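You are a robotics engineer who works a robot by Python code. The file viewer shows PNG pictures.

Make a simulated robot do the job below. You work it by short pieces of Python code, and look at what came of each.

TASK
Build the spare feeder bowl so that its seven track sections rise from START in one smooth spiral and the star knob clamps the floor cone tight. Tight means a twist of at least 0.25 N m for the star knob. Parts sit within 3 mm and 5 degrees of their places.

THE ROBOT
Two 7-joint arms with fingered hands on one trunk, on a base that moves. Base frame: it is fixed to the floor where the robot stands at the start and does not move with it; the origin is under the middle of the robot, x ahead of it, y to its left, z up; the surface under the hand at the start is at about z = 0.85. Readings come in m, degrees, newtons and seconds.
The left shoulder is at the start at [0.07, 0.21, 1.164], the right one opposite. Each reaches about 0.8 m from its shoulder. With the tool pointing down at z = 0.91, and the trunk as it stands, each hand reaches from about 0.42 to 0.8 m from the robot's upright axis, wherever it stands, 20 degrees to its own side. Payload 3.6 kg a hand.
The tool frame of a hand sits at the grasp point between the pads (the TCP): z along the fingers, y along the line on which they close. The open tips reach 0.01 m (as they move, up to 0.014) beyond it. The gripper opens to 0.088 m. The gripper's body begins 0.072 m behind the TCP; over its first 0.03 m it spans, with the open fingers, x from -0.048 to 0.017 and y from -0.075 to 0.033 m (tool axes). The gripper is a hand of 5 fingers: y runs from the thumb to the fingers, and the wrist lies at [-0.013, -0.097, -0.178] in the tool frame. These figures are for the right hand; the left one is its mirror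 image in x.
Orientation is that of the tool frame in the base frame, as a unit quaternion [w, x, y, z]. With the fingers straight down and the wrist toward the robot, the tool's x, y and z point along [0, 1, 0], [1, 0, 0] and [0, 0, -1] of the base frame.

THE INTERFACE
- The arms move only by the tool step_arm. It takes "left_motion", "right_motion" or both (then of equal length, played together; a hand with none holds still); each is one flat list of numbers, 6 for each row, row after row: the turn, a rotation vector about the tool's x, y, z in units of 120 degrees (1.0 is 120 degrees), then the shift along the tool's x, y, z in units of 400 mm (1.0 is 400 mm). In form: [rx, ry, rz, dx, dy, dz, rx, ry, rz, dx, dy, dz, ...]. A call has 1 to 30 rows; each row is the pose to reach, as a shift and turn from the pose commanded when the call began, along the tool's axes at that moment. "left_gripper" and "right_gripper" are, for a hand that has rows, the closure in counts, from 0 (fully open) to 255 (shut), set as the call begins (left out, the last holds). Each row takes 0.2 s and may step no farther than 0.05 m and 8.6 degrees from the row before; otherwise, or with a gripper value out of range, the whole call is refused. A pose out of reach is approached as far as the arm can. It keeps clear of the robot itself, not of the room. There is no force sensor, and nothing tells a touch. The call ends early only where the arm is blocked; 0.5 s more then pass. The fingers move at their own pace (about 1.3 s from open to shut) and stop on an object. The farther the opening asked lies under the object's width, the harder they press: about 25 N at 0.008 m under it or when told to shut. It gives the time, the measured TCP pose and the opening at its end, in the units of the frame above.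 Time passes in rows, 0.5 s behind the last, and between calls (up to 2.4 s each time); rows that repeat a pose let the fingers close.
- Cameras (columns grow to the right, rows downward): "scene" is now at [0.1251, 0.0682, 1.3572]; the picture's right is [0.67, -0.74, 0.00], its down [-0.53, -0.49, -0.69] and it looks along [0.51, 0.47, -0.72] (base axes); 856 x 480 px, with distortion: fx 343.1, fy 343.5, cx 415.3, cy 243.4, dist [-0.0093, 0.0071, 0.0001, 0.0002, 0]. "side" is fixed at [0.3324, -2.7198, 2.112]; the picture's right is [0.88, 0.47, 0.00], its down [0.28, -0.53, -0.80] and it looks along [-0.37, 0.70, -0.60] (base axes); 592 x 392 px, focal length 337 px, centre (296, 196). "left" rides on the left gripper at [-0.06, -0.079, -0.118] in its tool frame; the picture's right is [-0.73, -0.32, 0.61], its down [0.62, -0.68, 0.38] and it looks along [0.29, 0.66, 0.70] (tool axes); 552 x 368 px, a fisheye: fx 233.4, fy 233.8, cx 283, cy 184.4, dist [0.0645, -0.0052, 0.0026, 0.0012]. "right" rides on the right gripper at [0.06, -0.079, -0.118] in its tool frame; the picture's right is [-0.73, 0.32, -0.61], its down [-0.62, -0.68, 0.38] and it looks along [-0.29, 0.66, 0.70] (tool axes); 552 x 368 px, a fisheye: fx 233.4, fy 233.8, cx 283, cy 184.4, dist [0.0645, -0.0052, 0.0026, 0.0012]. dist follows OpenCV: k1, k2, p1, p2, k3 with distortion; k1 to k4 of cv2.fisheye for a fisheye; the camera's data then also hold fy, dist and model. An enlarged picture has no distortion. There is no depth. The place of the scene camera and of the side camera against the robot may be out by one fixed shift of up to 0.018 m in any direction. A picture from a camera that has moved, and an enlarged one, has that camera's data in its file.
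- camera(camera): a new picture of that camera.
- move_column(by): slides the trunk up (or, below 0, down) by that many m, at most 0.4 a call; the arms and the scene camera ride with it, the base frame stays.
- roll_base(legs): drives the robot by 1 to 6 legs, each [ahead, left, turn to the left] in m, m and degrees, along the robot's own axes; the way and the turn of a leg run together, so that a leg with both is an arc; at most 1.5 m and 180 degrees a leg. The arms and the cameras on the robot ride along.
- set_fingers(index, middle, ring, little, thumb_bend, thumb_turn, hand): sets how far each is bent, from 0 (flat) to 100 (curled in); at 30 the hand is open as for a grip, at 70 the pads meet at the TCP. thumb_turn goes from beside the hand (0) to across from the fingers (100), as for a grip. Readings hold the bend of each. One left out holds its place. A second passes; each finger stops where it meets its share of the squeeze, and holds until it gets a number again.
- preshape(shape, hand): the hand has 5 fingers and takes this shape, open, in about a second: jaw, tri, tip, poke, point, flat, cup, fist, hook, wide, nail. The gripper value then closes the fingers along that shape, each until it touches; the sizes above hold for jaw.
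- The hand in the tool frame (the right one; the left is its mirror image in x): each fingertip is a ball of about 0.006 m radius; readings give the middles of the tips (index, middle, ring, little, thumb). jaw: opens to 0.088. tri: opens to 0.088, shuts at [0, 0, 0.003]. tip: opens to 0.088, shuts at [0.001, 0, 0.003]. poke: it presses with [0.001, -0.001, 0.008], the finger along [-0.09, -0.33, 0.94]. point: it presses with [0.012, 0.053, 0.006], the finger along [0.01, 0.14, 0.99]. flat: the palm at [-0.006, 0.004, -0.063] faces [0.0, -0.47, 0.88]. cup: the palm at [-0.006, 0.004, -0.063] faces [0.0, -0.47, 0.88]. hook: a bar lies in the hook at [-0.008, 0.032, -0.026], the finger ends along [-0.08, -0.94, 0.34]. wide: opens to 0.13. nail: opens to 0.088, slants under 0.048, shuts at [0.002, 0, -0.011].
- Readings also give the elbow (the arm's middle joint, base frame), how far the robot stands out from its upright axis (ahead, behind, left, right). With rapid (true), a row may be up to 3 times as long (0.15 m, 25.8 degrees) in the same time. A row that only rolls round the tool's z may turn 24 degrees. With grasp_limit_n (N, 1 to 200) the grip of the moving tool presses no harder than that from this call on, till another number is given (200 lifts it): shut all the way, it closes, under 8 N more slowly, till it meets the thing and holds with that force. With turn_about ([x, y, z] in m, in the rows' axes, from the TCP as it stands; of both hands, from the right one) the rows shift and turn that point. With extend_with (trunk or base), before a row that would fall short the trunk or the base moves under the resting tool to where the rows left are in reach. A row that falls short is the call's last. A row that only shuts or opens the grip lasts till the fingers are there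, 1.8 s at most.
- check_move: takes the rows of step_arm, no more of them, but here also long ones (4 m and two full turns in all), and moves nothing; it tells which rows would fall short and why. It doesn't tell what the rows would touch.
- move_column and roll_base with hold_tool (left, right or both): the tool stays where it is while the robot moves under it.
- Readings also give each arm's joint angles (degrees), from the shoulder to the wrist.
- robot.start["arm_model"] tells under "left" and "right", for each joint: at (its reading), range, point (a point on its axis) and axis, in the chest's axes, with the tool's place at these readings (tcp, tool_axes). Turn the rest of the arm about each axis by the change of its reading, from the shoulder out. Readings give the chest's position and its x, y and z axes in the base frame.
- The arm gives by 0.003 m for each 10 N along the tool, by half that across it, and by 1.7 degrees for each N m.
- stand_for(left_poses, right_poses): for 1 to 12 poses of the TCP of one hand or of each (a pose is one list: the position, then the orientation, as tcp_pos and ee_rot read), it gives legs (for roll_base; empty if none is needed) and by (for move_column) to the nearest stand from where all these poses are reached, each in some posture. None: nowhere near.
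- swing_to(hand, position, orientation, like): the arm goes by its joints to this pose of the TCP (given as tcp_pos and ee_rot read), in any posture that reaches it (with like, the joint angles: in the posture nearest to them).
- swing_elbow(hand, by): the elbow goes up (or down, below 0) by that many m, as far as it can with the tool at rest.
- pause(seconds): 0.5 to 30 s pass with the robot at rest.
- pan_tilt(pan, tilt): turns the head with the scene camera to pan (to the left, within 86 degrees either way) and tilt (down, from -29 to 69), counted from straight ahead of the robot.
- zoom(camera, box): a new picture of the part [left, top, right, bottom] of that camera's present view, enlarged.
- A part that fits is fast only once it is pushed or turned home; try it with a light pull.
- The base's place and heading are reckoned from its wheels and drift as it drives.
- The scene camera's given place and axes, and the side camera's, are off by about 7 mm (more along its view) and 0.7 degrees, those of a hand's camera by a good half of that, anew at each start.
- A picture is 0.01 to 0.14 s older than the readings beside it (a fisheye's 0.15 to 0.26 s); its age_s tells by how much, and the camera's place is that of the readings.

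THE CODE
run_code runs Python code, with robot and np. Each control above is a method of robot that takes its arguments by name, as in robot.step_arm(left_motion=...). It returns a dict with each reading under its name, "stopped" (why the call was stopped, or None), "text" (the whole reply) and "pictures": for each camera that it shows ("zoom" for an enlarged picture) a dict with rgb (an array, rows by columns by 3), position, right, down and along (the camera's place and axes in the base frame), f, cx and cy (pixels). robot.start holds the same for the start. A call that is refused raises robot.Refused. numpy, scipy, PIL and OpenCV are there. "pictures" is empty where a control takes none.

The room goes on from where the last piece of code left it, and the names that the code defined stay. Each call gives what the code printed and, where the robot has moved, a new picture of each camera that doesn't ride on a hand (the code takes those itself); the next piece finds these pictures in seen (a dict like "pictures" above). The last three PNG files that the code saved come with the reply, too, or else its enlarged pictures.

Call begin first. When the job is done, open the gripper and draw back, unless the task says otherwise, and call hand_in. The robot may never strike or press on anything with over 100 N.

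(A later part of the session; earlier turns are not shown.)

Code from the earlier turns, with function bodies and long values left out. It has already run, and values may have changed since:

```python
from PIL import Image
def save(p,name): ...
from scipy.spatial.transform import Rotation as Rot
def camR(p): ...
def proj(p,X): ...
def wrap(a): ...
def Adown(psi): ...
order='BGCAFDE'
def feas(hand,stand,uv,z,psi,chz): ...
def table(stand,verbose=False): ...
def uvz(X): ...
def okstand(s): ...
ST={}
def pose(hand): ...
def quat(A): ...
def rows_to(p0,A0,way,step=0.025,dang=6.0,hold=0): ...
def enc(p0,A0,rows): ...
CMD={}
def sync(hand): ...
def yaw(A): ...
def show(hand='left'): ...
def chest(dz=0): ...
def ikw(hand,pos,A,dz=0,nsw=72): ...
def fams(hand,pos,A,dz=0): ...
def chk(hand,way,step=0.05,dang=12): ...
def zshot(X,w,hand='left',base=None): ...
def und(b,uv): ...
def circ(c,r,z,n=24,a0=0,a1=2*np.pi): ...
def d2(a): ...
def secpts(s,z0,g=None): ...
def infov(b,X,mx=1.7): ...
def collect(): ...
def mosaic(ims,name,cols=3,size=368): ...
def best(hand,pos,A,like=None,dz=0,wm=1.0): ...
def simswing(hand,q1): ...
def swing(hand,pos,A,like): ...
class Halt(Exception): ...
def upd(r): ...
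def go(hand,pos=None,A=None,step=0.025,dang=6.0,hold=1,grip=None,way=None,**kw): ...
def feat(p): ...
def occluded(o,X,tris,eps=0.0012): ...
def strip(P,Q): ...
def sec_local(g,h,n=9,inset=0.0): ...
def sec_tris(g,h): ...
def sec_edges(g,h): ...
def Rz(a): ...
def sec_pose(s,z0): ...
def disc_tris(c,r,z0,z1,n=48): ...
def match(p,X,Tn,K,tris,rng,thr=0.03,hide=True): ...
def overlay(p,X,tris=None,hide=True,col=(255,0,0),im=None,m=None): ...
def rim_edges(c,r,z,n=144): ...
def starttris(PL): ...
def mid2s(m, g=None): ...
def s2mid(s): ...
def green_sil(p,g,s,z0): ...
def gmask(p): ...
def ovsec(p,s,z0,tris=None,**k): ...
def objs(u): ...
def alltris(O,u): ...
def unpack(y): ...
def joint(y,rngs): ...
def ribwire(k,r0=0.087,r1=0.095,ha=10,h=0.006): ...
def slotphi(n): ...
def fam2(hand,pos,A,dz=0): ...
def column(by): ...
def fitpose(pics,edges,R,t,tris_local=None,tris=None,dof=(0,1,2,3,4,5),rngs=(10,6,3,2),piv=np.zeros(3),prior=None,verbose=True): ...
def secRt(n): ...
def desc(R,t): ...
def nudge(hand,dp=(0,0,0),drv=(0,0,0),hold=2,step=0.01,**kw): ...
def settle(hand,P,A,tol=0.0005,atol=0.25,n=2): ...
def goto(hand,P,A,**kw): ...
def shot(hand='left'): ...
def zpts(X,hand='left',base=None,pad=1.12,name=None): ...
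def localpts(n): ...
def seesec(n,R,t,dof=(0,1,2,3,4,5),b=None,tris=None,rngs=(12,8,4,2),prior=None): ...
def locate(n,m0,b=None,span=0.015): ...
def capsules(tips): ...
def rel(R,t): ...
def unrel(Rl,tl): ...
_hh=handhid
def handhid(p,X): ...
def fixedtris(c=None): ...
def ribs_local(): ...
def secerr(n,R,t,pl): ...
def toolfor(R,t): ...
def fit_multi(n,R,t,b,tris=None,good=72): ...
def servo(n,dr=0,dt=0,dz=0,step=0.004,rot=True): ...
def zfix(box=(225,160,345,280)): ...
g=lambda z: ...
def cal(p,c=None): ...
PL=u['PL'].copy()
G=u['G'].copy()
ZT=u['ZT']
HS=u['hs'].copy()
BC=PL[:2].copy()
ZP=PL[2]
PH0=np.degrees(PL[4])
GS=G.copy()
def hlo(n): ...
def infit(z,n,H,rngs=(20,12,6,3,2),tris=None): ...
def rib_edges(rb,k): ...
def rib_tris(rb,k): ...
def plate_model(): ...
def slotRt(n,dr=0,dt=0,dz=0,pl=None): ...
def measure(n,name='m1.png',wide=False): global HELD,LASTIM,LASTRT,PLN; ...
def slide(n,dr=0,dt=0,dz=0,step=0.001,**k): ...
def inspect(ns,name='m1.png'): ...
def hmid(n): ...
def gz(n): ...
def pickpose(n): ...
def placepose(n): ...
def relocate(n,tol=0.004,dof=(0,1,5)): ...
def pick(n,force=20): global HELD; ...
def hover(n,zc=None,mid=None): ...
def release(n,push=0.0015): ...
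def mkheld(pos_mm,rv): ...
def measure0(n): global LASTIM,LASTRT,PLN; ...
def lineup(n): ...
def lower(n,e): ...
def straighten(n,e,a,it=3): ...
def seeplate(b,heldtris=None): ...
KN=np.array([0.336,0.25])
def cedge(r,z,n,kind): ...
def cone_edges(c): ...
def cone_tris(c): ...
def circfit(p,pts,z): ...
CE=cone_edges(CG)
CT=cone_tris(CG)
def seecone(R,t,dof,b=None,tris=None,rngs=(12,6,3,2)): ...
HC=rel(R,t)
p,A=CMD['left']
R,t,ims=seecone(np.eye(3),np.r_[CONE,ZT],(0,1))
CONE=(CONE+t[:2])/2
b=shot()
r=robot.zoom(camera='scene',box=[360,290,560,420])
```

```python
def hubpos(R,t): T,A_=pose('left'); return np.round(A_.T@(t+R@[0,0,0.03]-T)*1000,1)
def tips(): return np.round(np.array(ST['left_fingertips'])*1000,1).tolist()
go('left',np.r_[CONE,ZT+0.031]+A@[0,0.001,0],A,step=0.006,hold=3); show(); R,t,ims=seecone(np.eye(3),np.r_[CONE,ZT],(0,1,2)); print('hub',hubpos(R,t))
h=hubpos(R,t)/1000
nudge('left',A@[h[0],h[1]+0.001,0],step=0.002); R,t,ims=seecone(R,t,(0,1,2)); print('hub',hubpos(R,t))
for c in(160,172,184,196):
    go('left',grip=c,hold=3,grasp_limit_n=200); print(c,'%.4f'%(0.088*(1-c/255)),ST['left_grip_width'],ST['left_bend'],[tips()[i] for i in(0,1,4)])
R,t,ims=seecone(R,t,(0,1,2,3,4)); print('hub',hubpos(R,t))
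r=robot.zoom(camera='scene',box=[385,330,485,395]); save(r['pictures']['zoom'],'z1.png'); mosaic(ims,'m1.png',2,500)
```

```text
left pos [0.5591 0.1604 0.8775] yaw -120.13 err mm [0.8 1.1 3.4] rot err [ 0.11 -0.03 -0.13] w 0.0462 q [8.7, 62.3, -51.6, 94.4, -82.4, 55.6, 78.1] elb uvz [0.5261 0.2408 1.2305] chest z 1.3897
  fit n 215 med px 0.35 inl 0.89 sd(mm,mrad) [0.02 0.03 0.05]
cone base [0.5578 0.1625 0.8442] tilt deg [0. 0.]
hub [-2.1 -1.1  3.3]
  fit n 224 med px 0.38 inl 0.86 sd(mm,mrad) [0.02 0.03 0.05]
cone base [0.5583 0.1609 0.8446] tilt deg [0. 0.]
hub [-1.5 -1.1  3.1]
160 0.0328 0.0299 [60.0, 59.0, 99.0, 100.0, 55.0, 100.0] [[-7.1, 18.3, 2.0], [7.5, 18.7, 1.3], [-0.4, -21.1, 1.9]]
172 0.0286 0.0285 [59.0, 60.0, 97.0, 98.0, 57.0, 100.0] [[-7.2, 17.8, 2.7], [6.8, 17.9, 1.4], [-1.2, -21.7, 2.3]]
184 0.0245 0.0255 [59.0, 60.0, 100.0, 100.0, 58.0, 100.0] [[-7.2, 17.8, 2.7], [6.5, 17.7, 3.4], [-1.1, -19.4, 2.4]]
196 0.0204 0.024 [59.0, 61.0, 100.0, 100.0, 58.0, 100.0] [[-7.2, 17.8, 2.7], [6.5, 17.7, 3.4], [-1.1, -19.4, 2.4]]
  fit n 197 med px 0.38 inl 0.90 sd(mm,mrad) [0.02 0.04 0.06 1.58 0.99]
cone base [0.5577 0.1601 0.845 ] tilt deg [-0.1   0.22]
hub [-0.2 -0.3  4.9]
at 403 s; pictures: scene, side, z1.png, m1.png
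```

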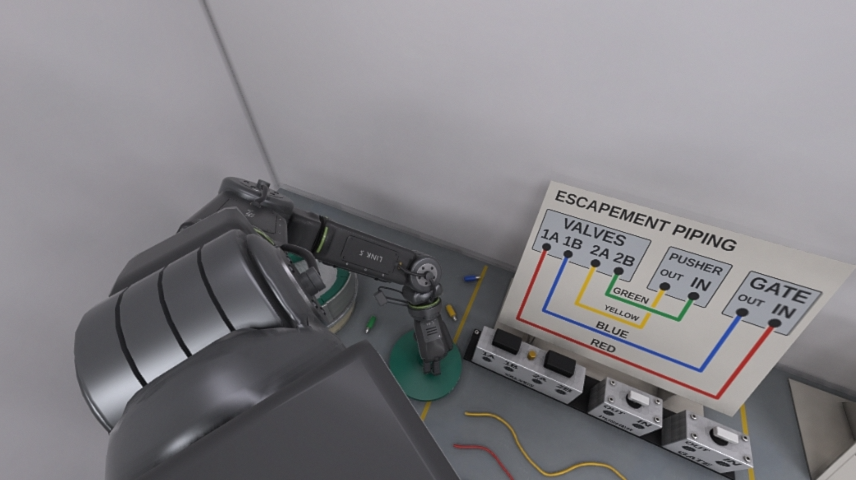

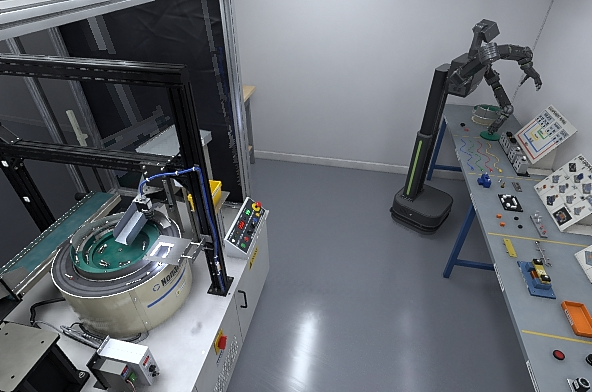

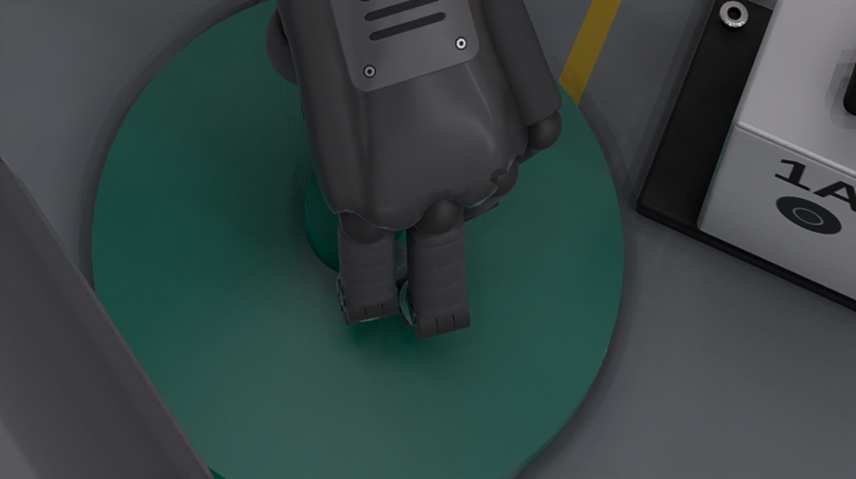

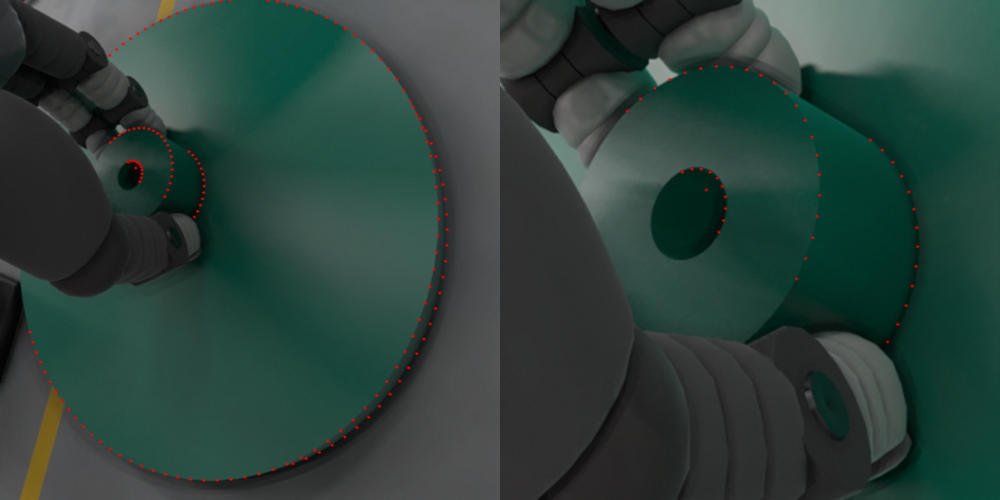

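```python
HC=rel(R,t)
def track(tag=''):
    global HC
    R,t=unrel(*HC); b=shot(); z1=zpts(np.vstack([circ((0,0),0.078,0),circ((0,0),0.02,0.04)])@R.T+t,base=b,pad=1.05); z2=zpts(np.vstack([circ((0,0),0.02,0.02),circ((0,0),0.02,0.04)])@R.T+t,base=b)
    for p in(z1,z2): p['usegreen']=False
    R,t=fitpose([z1,z2],CE,R,t,CT,TRIS,dof=(0,1,2,3,4),piv=np.array([0,0,0.03]),rngs=(14,6,3,2),prior=[0.003]*3+[0.05]*3,verbose=False); HC=rel(R,t)
    print(tag,'t',ST['clock'],'hub',hubpos(R,t),'tilt',np.round(np.degrees(R[:2,2]),1),'base',t,'w',ST['left_grip_width'],ST['left_bend'])
    T=CT@R.T+t if TRIS is None else np.concatenate([CT@R.T+t,TRIS])
    return R,t,[overlay(p,CE[0]@R.T+t,T) for p in(z1,z2)]
TRIS=None
nudge('left',[0,0,0.008],step=0.002); R,t,ims=track()
nudge('left',[-0.02,0.005,0],step=0.005); R,t,ims=track()
for i in range(4):
    upd(robot.pause(seconds=2.5)); R,t,ims=track()
    if abs(hubpos(R,t)[0])>4: go('left',grip=105,hold=4); print('opened'); break
show(); mosaic(ims,'m1.png',2,500)
```

```text
t 404.4 hub [0.4 0.3 5.8] tilt [-1.2 -0.7] base [0.5586 0.1605 0.8469] w 0.0229 [59.0, 60.0, 100.0, 100.0, 58.0, 100.0]
 t 405.9 hub [0.  0.5 5.9] tilt [-1.9 -0.4] base [0.5372 0.1664 0.8482] w 0.0233 [59.0, 60.0, 100.0, 100.0, 59.0, 100.0]
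 t 408.4 hub [-0.2  0.4  6. ] tilt [-2.3 -0.1] base [0.5375 0.1663 0.8481] w 0.0232 [59.0, 60.0, 100.0, 100.0, 59.0, 100.0]
 t 410.9 hub [-0.2  0.4  6. ] tilt [-2.3 -0. ] base [0.5375 0.1662 0.8481] w 0.0232 [59.0, 60.0, 100.0, 100.0, 59.0, 100.0]
 t 413.4 hub [ 0.1 -0.1  6.2] tilt [-2.   0.4] base [0.5379 0.1663 0.8478] w 0.0234 [59.0, 60.0, 100.0, 100.0, 59.0, 100.0]
 t 415.9 hub [ 0.1 -0.   6.5] tilt [-1.9  0.2] base [0.5378 0.1663 0.8476] w 0.0225 [59.0, 60.0, 100.0, 100.0, 59.0, 100.0]
left pos [0.5367 0.1664 0.884 ] yaw -120.27 err mm [0.1 1.  1.9] rot err [ 0.36  0.02 -0.27] w 0.0225 q [5.1, 66.2, -51.8, 99.5, -82.3, 51.9, 78.9] elb uvz [0.5191 0.2549 1.2467] chest z 1.3904
at 416 s; pictures: scene, side, m1.png
```

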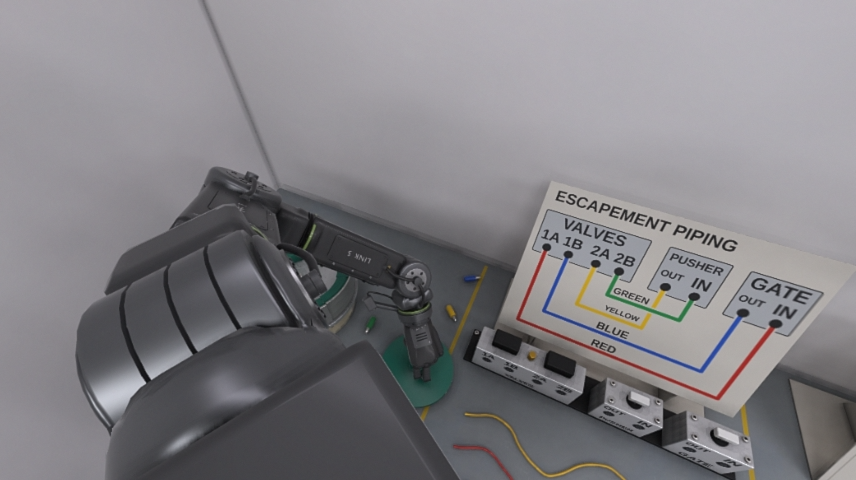

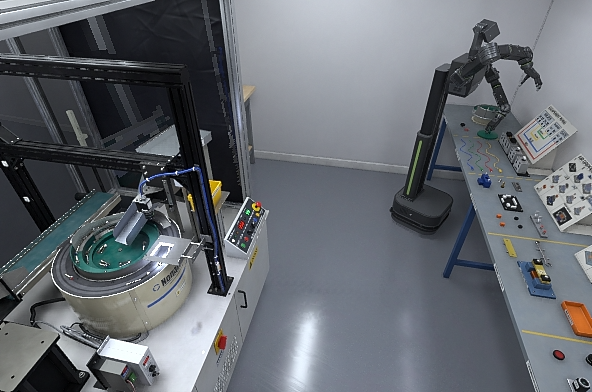

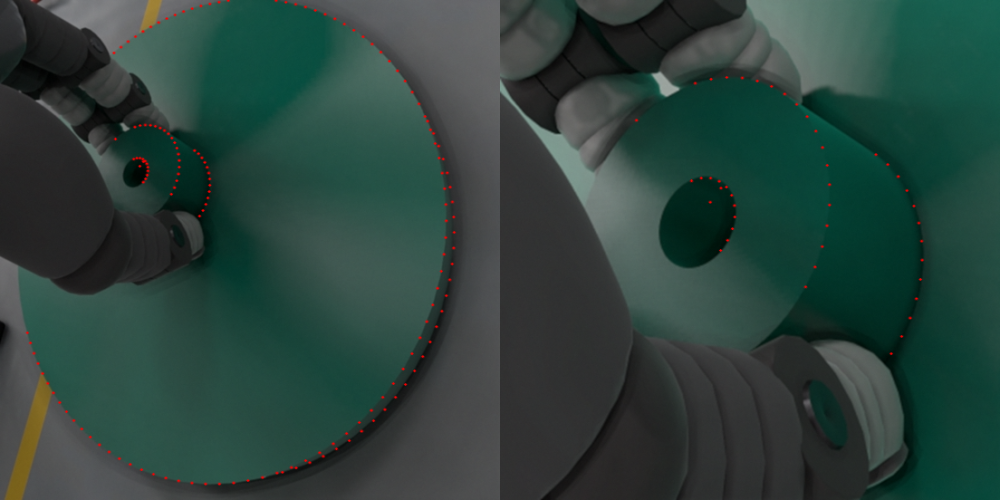

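```python
nudge('left',[0,0,0.006],step=0.002); R,t,ims=track()
for i in range(4):
    upd(robot.pause(seconds=2.5)); R,t,ims=track()
    h=hubpos(R,t)
    if abs(h[0])>3 or h[2]>9: nudge('left',[0,0,-0.008],step=0.004); go('left',grip=105,hold=4); print('opened'); break
show(); Image.fromarray(ims[1]).save('z1.png')
```

```text
t 417.3 hub [-0.1  0.1  6.6] tilt [-2.6  0.7] base [0.5378 0.1664 0.852 ] w 0.0235 [59.0, 60.0, 100.0, 100.0, 59.0, 100.0]
 t 419.8 hub [-0.1  0.1  6.6] tilt [-2.7  0.8] base [0.5379 0.1664 0.852 ] w 0.0235 [59.0, 60.0, 100.0, 100.0, 59.0, 100.0]
 t 422.3 hub [-0.1  0.1  6.6] tilt [-2.7  0.8] base [0.5379 0.1664 0.852 ] w 0.0235 [59.0, 60.0, 100.0, 100.0, 59.0, 100.0]
 t 424.8 hub [-0.1  0.1  6.6] tilt [-2.7  0.7] base [0.5379 0.1664 0.852 ] w 0.0235 [59.0, 60.0, 100.0, 100.0, 59.0, 100.0]
 t 427.3 hub [-0.1  0.1  6.6] tilt [-2.7  0.7] base [0.5379 0.1664 0.852 ] w 0.0235 [59.0, 60.0, 100.0, 100.0, 59.0, 100.0]
left pos [0.5366 0.1668 0.8885] yaw -120.27 err mm [0.  1.4 0.4] rot err [ 0.36  0.02 -0.27] w 0.0235 q [5.1, 67.0, -51.6, 100.6, -82.1, 52.0, 79.5] elb uvz [0.5223 0.2588 1.2528] chest z 1.3904
at 427 s; pictures: scene, side, z1.png
```

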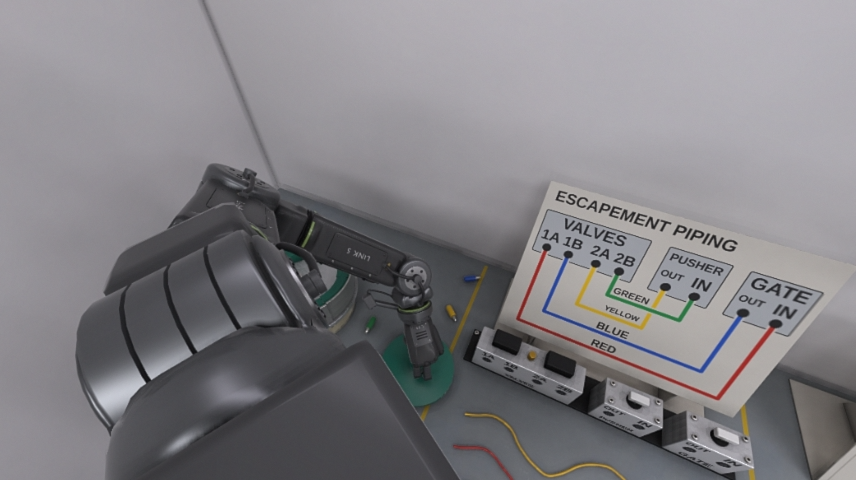

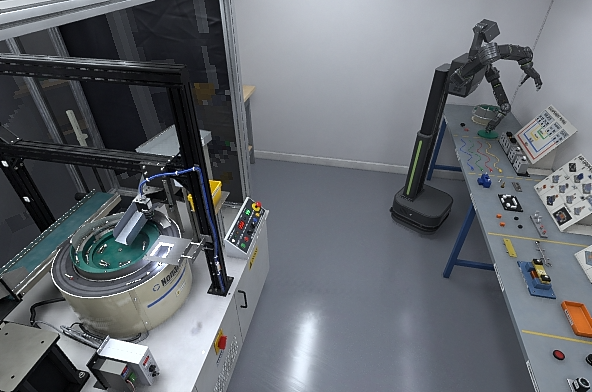

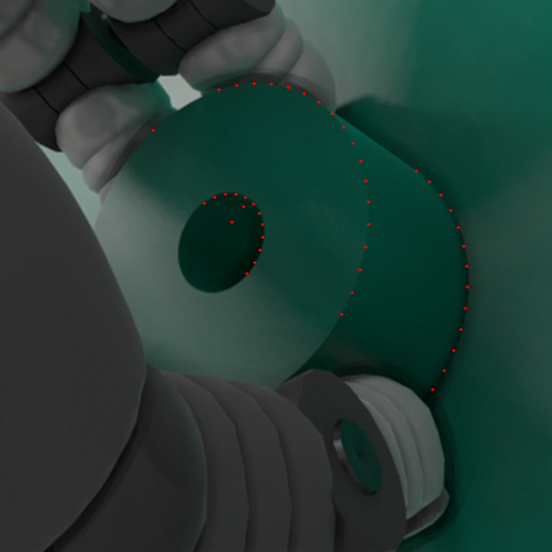

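```python
def okgrip(R,t):
    h=hubpos(R,t); return abs(h[0])<2.5 and h[2]<9 and np.degrees(np.hypot(*R[:2,2]))<6
p,A=CMD['left']
go('left',way=[(p+[-0.02,0.02,0.002],A),(p+[0,0.0,0.002],A),(p+[-0.02,0.02,0.002],A),(p+[-0.005,0.02,0.002],A)],step=0.007,hold=2); R,t,ims=track()
assert okgrip(R,t)
p,A=CMD['left']; go('left',p+[0,0,0.04],step=0.008,hold=1); R,t,ims=track()
if not okgrip(R,t):
    go('left',p+[0,0,-0.008],step=0.01); go('left',grip=105,hold=4); raise Halt('grip creeping; set down')
show()
```

```text
t 431.4 hub [-0.1  0.1  6.7] tilt [-2.8  1. ] base [0.5337 0.1853 0.853 ] w 0.023 [59.0, 60.0, 100.0, 100.0, 59.0, 100.0]
 t 433.2 hub [-0.2  0.4  6.9] tilt [-2.7  0.2] base [0.5342 0.1863 0.8937] w 0.023 [59.0, 60.0, 100.0, 100.0, 59.0, 100.0]
left pos [0.5331 0.1866 0.9306] yaw -120.27 err mm [1.5 1.2 0.5] rot err [ 0.36  0.02 -0.27] w 0.023 q [3.0, 76.0, -49.4, 107.9, -77.0, 50.8, 79.2] elb uvz [0.5249 0.2739 1.2973] chest z 1.3904
at 433 s; pictures: scene, side, 967_zoom.png, 970_zoom.png, 971_zoom.png
```

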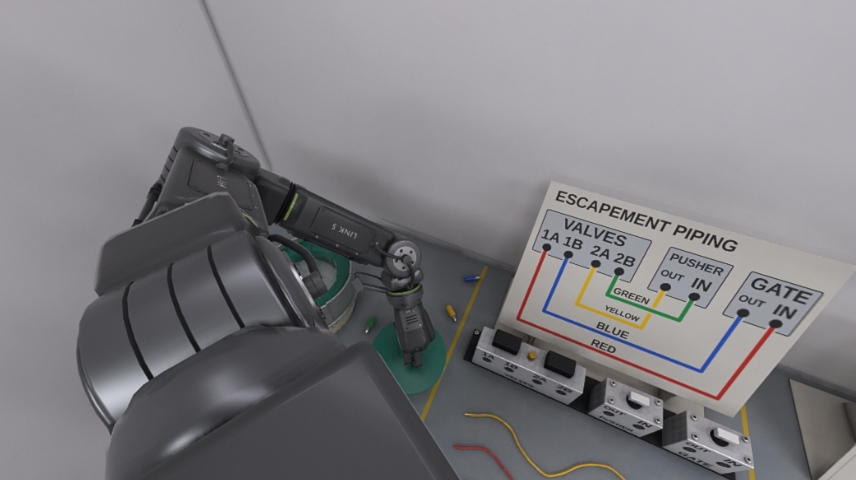

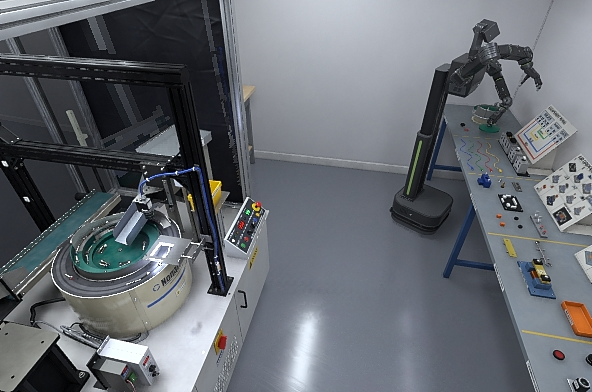

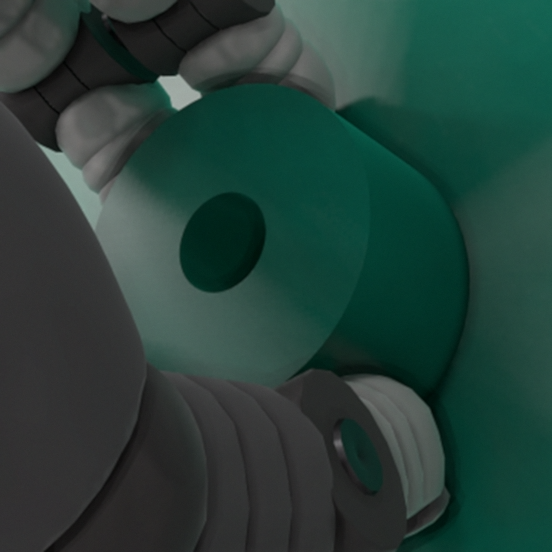

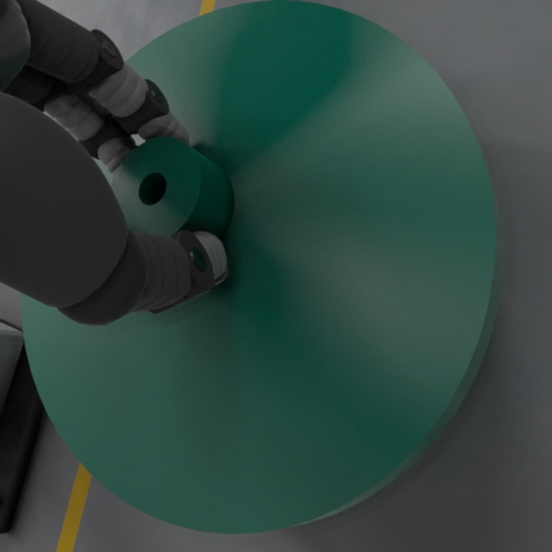

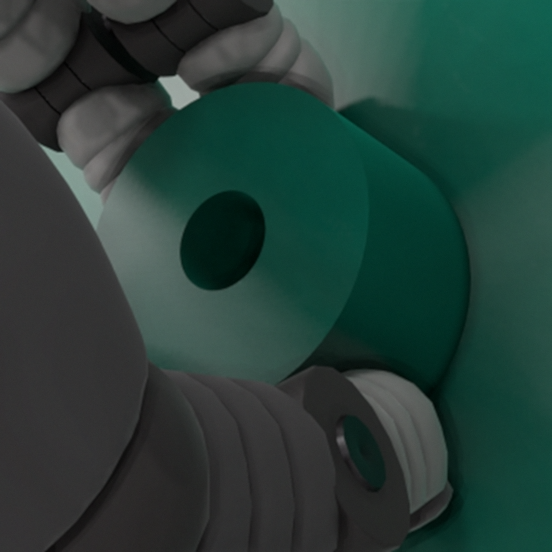

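```python
def ring_model():
    E=[rim_edges((0,0),PL[3],0,160)]
    for g,h,ph in [(GS,HS[0],PH0)]+[(G,hlo(m),slotphi(m)) for m in order]:
        R=Rz(np.radians(ph)); X,Tn,K=sec_edges(g,h); k=np.arange(0,23*5); E.append((X[k]@R.T,Tn[k]@R.T,K[k]))
    return tuple(np.concatenate([e[i] for e in E]) for i in range(3)),fixedtris(np.zeros(3))
RE,RT=ring_model()
def seering(heldtris,b=None):
    b=b or shot(); c=np.r_[BC,ZP]; q=cal(b); pics=[]; T=RT+c if heldtris is None else np.concatenate([RT+c,heldtris])
    for k in range(8):
        a=np.radians(PH0-45*k); h=0.012 if k==0 else hlo(order[k-1])+0.0035
        X=np.vstack([circ(BC,r,ZP+z,9,a-0.39,a+0.39) for r,z in((0.078,h+0.002),(0.105,h+0.002),(0.11,h+0.018))])
        cc=(X-q['position'])@camR(q); n=cc[:,:2]/np.maximum(cc[:,2:],1e-3); uv=proj(q,X)
        vis=(np.abs(n).max(1)<1.9)&(cc[:,2]>0.02)&(uv[:,1]<364)&(uv[:,0]<548)&~_hh(b,X)&~occluded(q['position'],X,T)
        if vis.sum()>=6: p=zpts(X[vis],base=b,pad=1.1); p['usegreen']=False; pics.append(p)
    R,t=fitpose(pics,RE,np.eye(3),c,RT,heldtris,rngs=(10,5,3,2),prior=[0.0003,0.0003,0.0001,0.0003,0.0003,0.0003],verbose=False)
    print('  ring offset mm',np.round((t-c)*1000,2),'pics',len(pics))
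    TT=RT@R.T+t if heldtris is None else np.concatenate([RT@R.T+t,heldtris])
    return t,[overlay(p,RE[0]@R.T+t,TT) for p in pics]
def level(R):   # world rotation that makes the axis vertical
    v=np.cross(R[:,2],[0,0,1.]); return Rot.from_rotvec(v).as_matrix()
def coneto(R,t,tgt,step=0.003,rot=True,hold=2):
    T,Am=pose('left'); dR=level(R) if rot else np.eye(3); Tn=tgt+dR@(T-t); p,Ac=CMD['left']
    return go('left',p+(Tn-T),dR@Ac,step=step,dang=2,hold=hold)
p,A=CMD['left']; A1=level(R)@A; A2=Rz(np.radians(30))@A1
go('left',way=[(np.array([0.53,0.2,1.0]),A1),(np.array([0.52,0.245,1.05]),A1),(np.r_[BC,1.05],A2)],step=0.011,dang=3,hold=2); show()
TRIS=RT+np.r_[BC,ZP]; R,t,ims=track(); c,im2=seering(CT@R.T+t); print('cone - ring mm',np.round((t-c)*1000,1))
mosaic(ims[:1]+im2[:3],'m1.png',2,450)
```

```text
left pos [0.4891 0.4561 1.0519] yaw -90.33 err mm [1.1 1.3 1.9] rot err [ 0.37 -0.31 -0.35] w 0.023 q [15.2, 109.8, -84.7, 85.5, -10.0, 62.6, 29.7] elb uvz [0.4932 0.3031 1.4647] chest z 1.3898
 t 441.6 hub [-0.3  0.   8. ] tilt [-1.8  0.2] base [0.4894 0.4558 1.0139] w 0.023 [59.0, 60.0, 100.0, 100.0, 59.0, 100.0]
  ring offset mm [0.4  0.71 0.31] pics 6
cone - ring mm [ 1.   0.3 98.9]
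at 442 s; pictures: scene, side, m1.png
```

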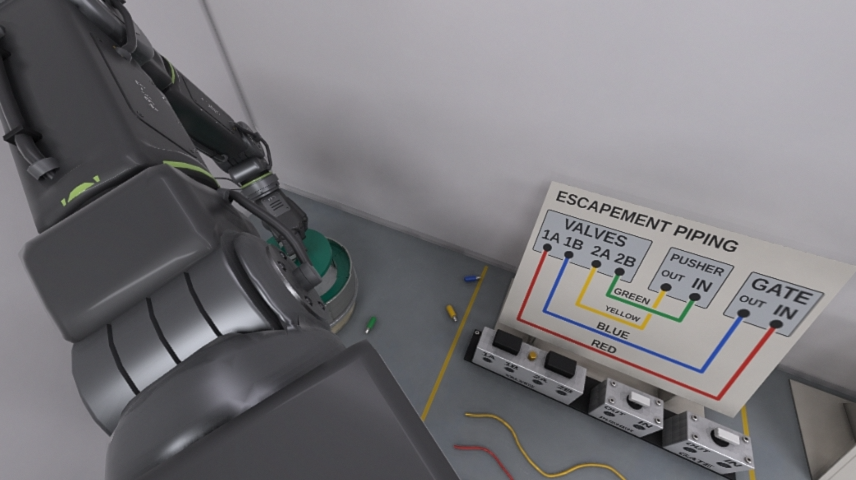

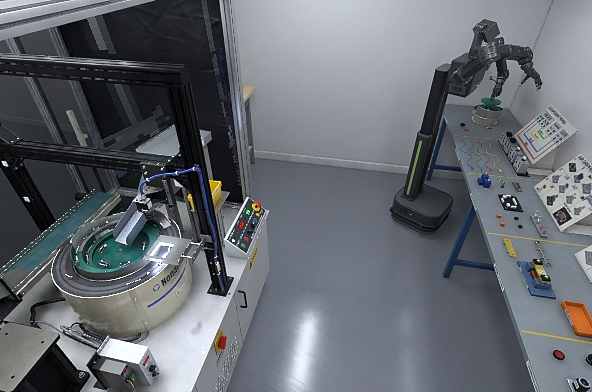

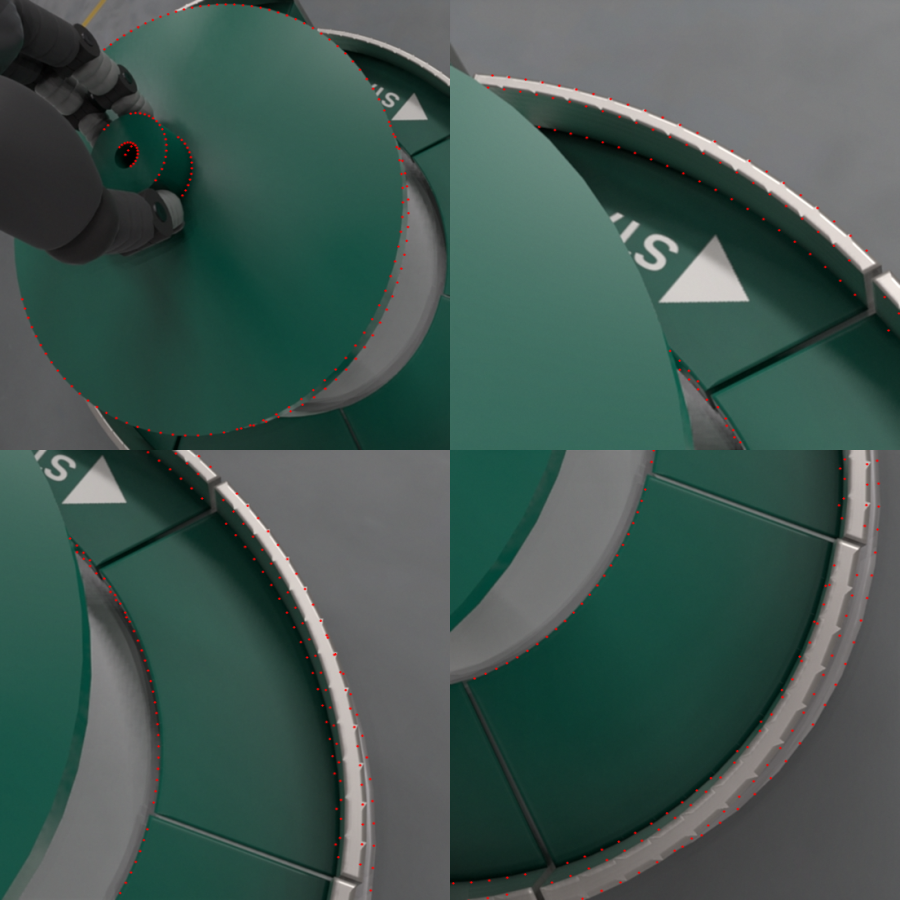

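```python
def cstep(tag=''):
    R,t,ims=track(tag); c,im2=seering(CT@R.T+t); print('  cone - ring mm',np.round((t-c)*1000,1)); return R,t,c,ims+im2
coneto(R,t,c+[0,0,0.066],step=0.008); R,t,c,ims=cstep()
assert np.abs((t-c)[:2]).max()<0.003
coneto(R,t,c+[0,0,0.056],step=0.003,rot=np.degrees(np.hypot(*R[:2,2]))>1); R,t,c,ims=cstep()
assert np.abs((t-c)[:2]).max()<0.002
coneto(R,t,c+[0,0,0.046],step=0.002,rot=False); R,t,c,ims=cstep(); show()
mosaic(ims[:2],'m1.png',2,500)
if (t-c)[2]<0.0485 and np.degrees(np.hypot(*R[:2,2]))<3:
    coneto(R,t,c+[0,0,0.03],step=0.003,rot=False); R,t,c,ims=cstep(); show()
mosaic(ims[:2],'m1.png',2,500)
```

```text
t 443.6 hub [-0.2 -0.2  8.1] tilt [-1.2  0.1] base [0.4893 0.4551 0.9801] w 0.023 [59.0, 60.0, 100.0, 100.0, 59.0, 100.0]
  ring offset mm [ 0.42  0.91 -0.44] pics 6
  cone - ring mm [ 0.9 -0.7 65.9]
 t 445.4 hub [-0.7  0.4  8.4] tilt [-0.7 -0.4] base [0.4873 0.4552 0.9696] w 0.0228 [59.0, 61.0, 100.0, 100.0, 59.0, 100.0]
  ring offset mm [0.01 0.45 0.06] pics 5
  cone - ring mm [-0.7 -0.  54.9]
 t 447.4 hub [-0.6 -0.2  8.6] tilt [-1.9  0.2] base [0.4888 0.4558 0.9616] w 0.0233 [59.0, 61.0, 100.0, 100.0, 59.0, 100.0]
  ring offset mm [0.09 0.42 0.19] pics 5
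  cone - ring mm [ 0.7  0.6 46.8]
left pos [0.4893 0.4558 1.0001] yaw -90.32 err mm [0.5 0.8 1.8] rot err [ 0.32 -0.09 -0.39] w 0.0233 q [13.2, 100.7, -83.9, 77.9, -12.4, 61.9, 31.9] elb uvz [0.5103 0.3021 1.4179] chest z 1.3898
 t 449.1 hub [-0.8  0.1  8.7] tilt [-2.1 -0.6] base [0.4878 0.4547 0.9428] w 0.0234 [58.0, 61.0, 100.0, 100.0, 59.0, 100.0]
  ring offset mm [-0.14 -0.01 -1.07] pics 6
  cone - ring mm [-0.1 -0.1 29.2]
left pos [0.4883 0.4546 0.9813] yaw -90.32 err mm [ 0.2  0.2 -0.2] rot err [ 0.32 -0.09 -0.39] w 0.0234 q [12.8, 97.8, -84.3, 75.6, -12.0, 61.3, 31.1] elb uvz [0.5148 0.3007 1.4029] chest z 1.3898
at 449 s; pictures: scene, side, m1.png
```

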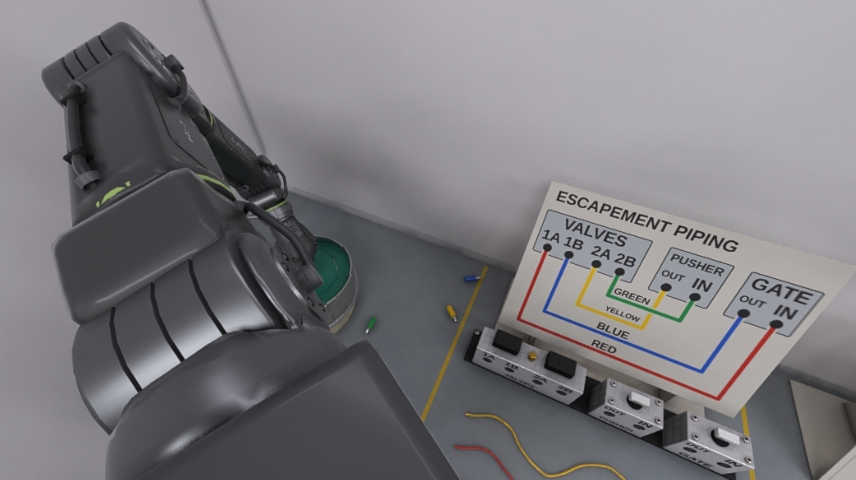

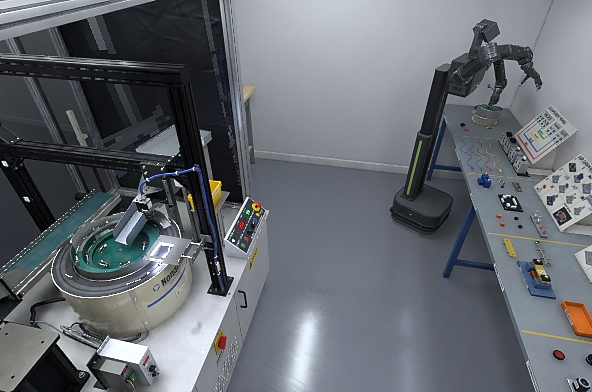

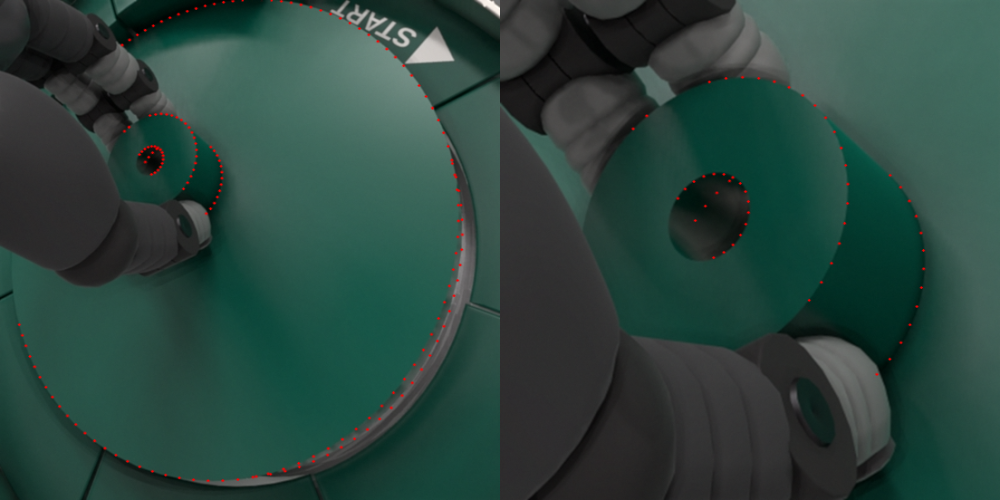

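```python
coneto(R,t,c+[0,0,0.014],step=0.003,rot=False); R,t,c,ims=cstep()
assert (t-c)[2]<0.018 and np.degrees(np.hypot(*R[:2,2]))<4
coneto(R,t,c+[0,0,0.004],step=0.002,rot=False); R,t,c,ims=cstep()
assert (t-c)[2]<0.007 and np.degrees(np.hypot(*R[:2,2]))<4
coneto(R,t,c+[0,0,-0.002],step=0.0015,rot=False); R,t,c,ims=cstep(); show()
mosaic(ims[:2],'m1.png',2,500)
```

```text
t 450.8 hub [-0.8  0.2  8.7] tilt [-1.6 -0.6] base [0.4881 0.456  0.9285] w 0.0235 [59.0, 61.0, 100.0, 100.0, 59.0, 100.0]
  ring offset mm [ 0.02  0.67 -1.12] pics 6
  cone - ring mm [ 0.1  0.5 14.9]
 t 452.5 hub [-0.6 -0.1  9. ] tilt [-1.6 -0.4] base [0.4875 0.4541 0.9183] w 0.0235 [59.0, 61.0, 100.0, 100.0, 59.0, 100.0]
  ring offset mm [-0.98 -0.67  0.04] pics 6
  cone - ring mm [ 0.5 -0.1  3.6]
 t 454.0 hub [-0.7 -0.3  8.6] tilt [ 0.  -0.1] base [0.4881 0.4545 0.9146] w 0.0238 [59.0, 61.0, 100.0, 100.0, 58.0, 100.0]
  ring offset mm [ 0.72 -0.23  0.19] pics 6
  cone - ring mm [-0.7 -0.1 -0.3]
left pos [0.4896 0.4542 0.953 ] yaw -90.32 err mm [2.  0.1 3.1] rot err [ 0.43 -0.09 -0.4 ] w 0.0238 q [12.1, 92.5, -84.7, 70.2, -11.5, 61.0, 29.9] elb uvz [0.5193 0.2975 1.3748] chest z 1.3898
at 454 s; pictures: scene, side, m1.png
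```

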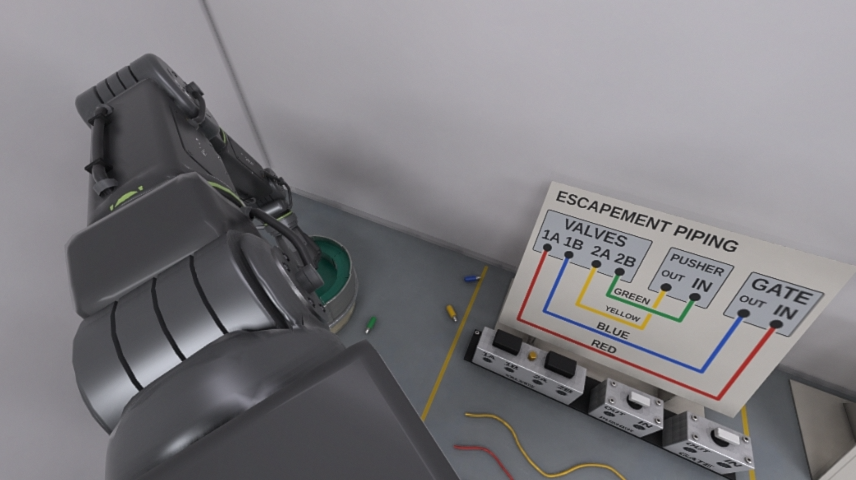

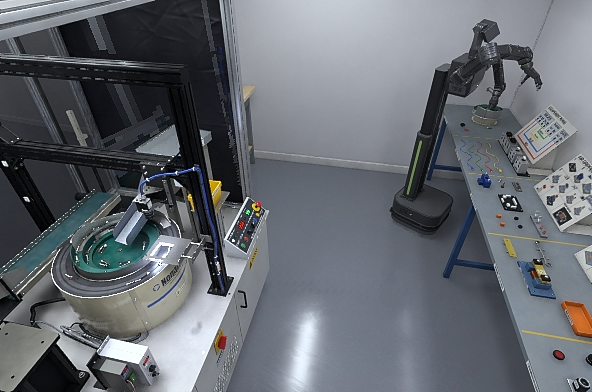

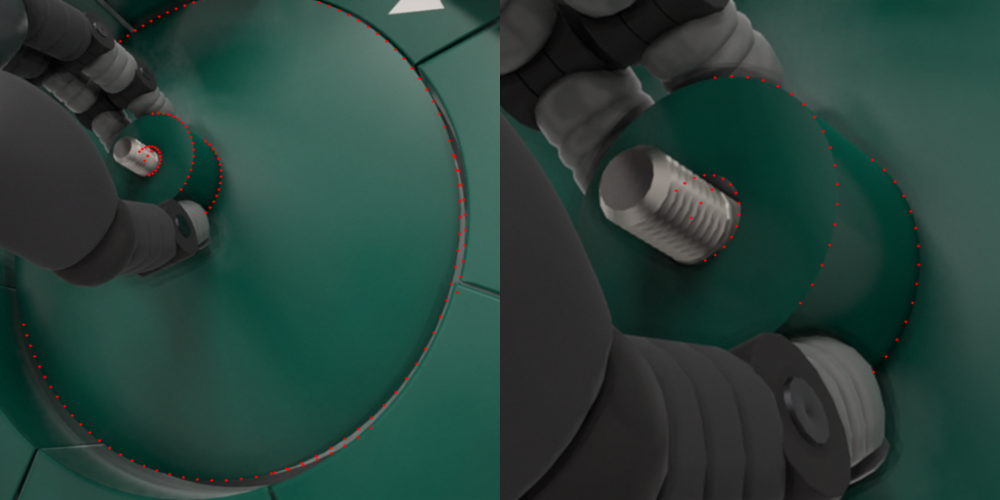

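```python
nudge('left',[0,0,0.002]); go('left',grip=110,hold=4); p,A=CMD['left']; go('left',p+[0,0,0.03],step=0.006); go('left',np.r_[BC,1.02]+Adown(-90)@[0.02,-0.02,0],Adown(-90),step=0.012,hold=3); show()
b=shot(); R,t,ims=seecone(np.eye(3),np.r_[BC,ZP],(0,1,2,3,4),b=b,tris=TRIS); c,im2=seering(CT@R.T+t,b); print('cone-ring',np.round((t-c)*1000,1))
zst=zpts(np.vstack([circ(BC,0.012,ZP+0.035),circ(BC,0.012,ZP+0.056)]),base=b)
im=overlay(zst,np.vstack([circ(t[:2],0.004,t[2]+0.0386,16),circ(t[:2],0.004,t[2]+0.051,16),circ(t[:2],0.003,t[2]+0.052,16)]))
A=Adown(-120)
r=chk('left',[(np.r_[BC+[0,-0.05],1.05],Adown(-100)),(np.r_[0.40,0.30,1.03],A),(np.r_[KN+[0.04,0.03],0.97],A),(np.r_[KN,0.87],A)])
mosaic([ims[0],im],'m1.png',2,552)
```

```text
left pos [0.5093 0.4746 1.023 ] yaw -90.46 err mm [ 1.3 -0.2  3. ] rot err [ 0.23 -0.   -0.46] w 0.0494 q [13.8, 102.9, -83.2, 75.7, -9.2, 63.7, 27.6] elb uvz [0.5038 0.3046 1.4312] chest z 1.3884
  fit n 278 med px 0.39 inl 0.85 sd(mm,mrad) [0.02 0.04 0.09 1.06 1.39]
cone base [0.4892 0.4537 0.9151] tilt deg [0.07 0.28]
  ring offset mm [ 0.94 -0.49  0.51] pics 7
cone-ring [ 0.3 -0.6 -0.1]
every row is in reach
left fingertips at the last pose, as now bent (base frame): [[0.315, 0.228, 0.866], [0.328, 0.221, 0.866], [0.358, 0.246, 0.917], [0.367, 0.242, 0.922], [0.353, 0.279, 0.868]]
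at 460 s; pictures: scene, side, m1.png
```

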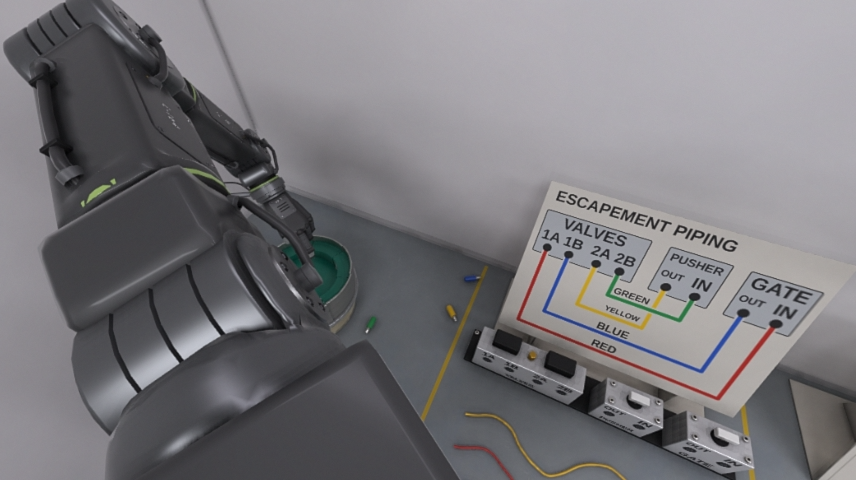

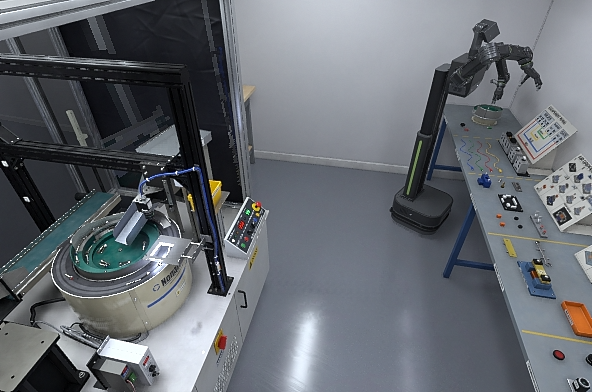

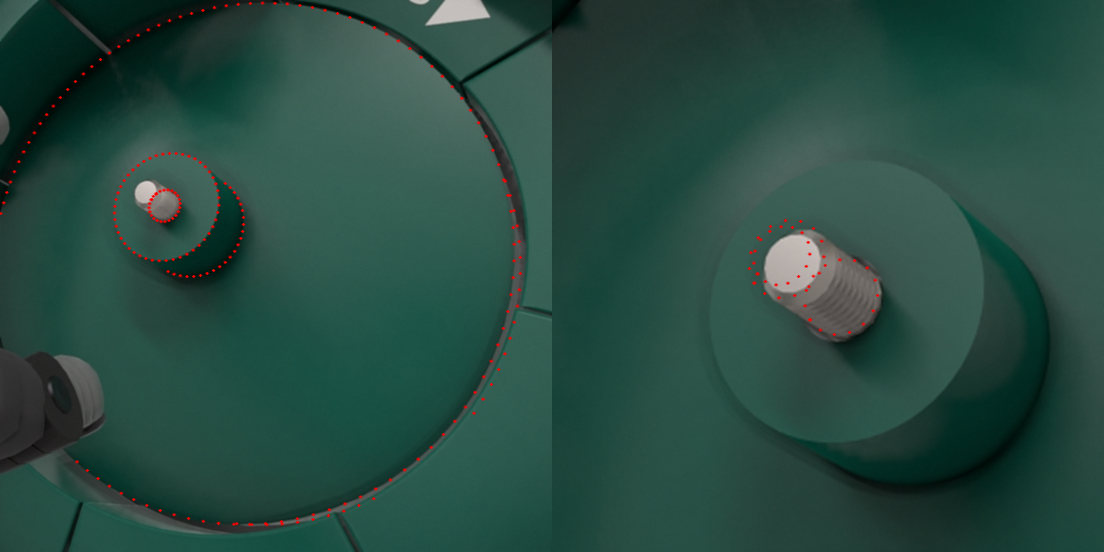

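```python
A=Adown(-120)
go('left',way=[(np.r_[BC+[0,-0.05],1.05],Adown(-100)),(np.r_[0.40,0.30,1.03],A),(np.r_[KN+[0.02,0.0],0.96],A)],step=0.02,hold=3); show()
bk1=shot(); kpts=np.vstack([circ(KN,0.03,ZT),circ(KN,0.03,ZT+0.035)]); zk1=zpts(kpts,base=bk1)
go('left',np.r_[KN,0.90]+A@[0.07,-0.02,0],step=0.015,hold=3); show()
bk2=shot(); zk2=zpts(kpts,base=bk2)
br=lambda im:np.clip((im/255.)**0.6*255,0,255).astype(np.uint8)
mosaic([br(zk1['rgb']),br(zk2['rgb'])],'m1.png',2,552)
r=robot.zoom(camera='side',box=[445,112,485,139]); save(r['pictures']['zoom'],'z1.png')
```

```text
left pos [0.3575 0.2512 0.9591] yaw -120.02 err mm [ 1.5  1.2 -0.9] rot err [ 0.3  -0.2  -0.02] w 0.0494 q [-8.7, 99.5, -75.3, 125.7, -53.2, 16.7, 43.8] elb uvz [0.5222 0.2987 1.4112] chest z 1.3897
left pos [0.4072 0.2319 0.9006] yaw -120.02 err mm [ 0.6 -0.4  0.6] rot err [ 0.3  -0.2  -0.02] w 0.0494 q [-6.8, 85.9, -66.3, 113.4, -67.7, 26.6, 60.7] elb uvz [0.517  0.2984 1.34  ] chest z 1.3897
at 466 s; pictures: scene, side, m1.png, z1.png
```

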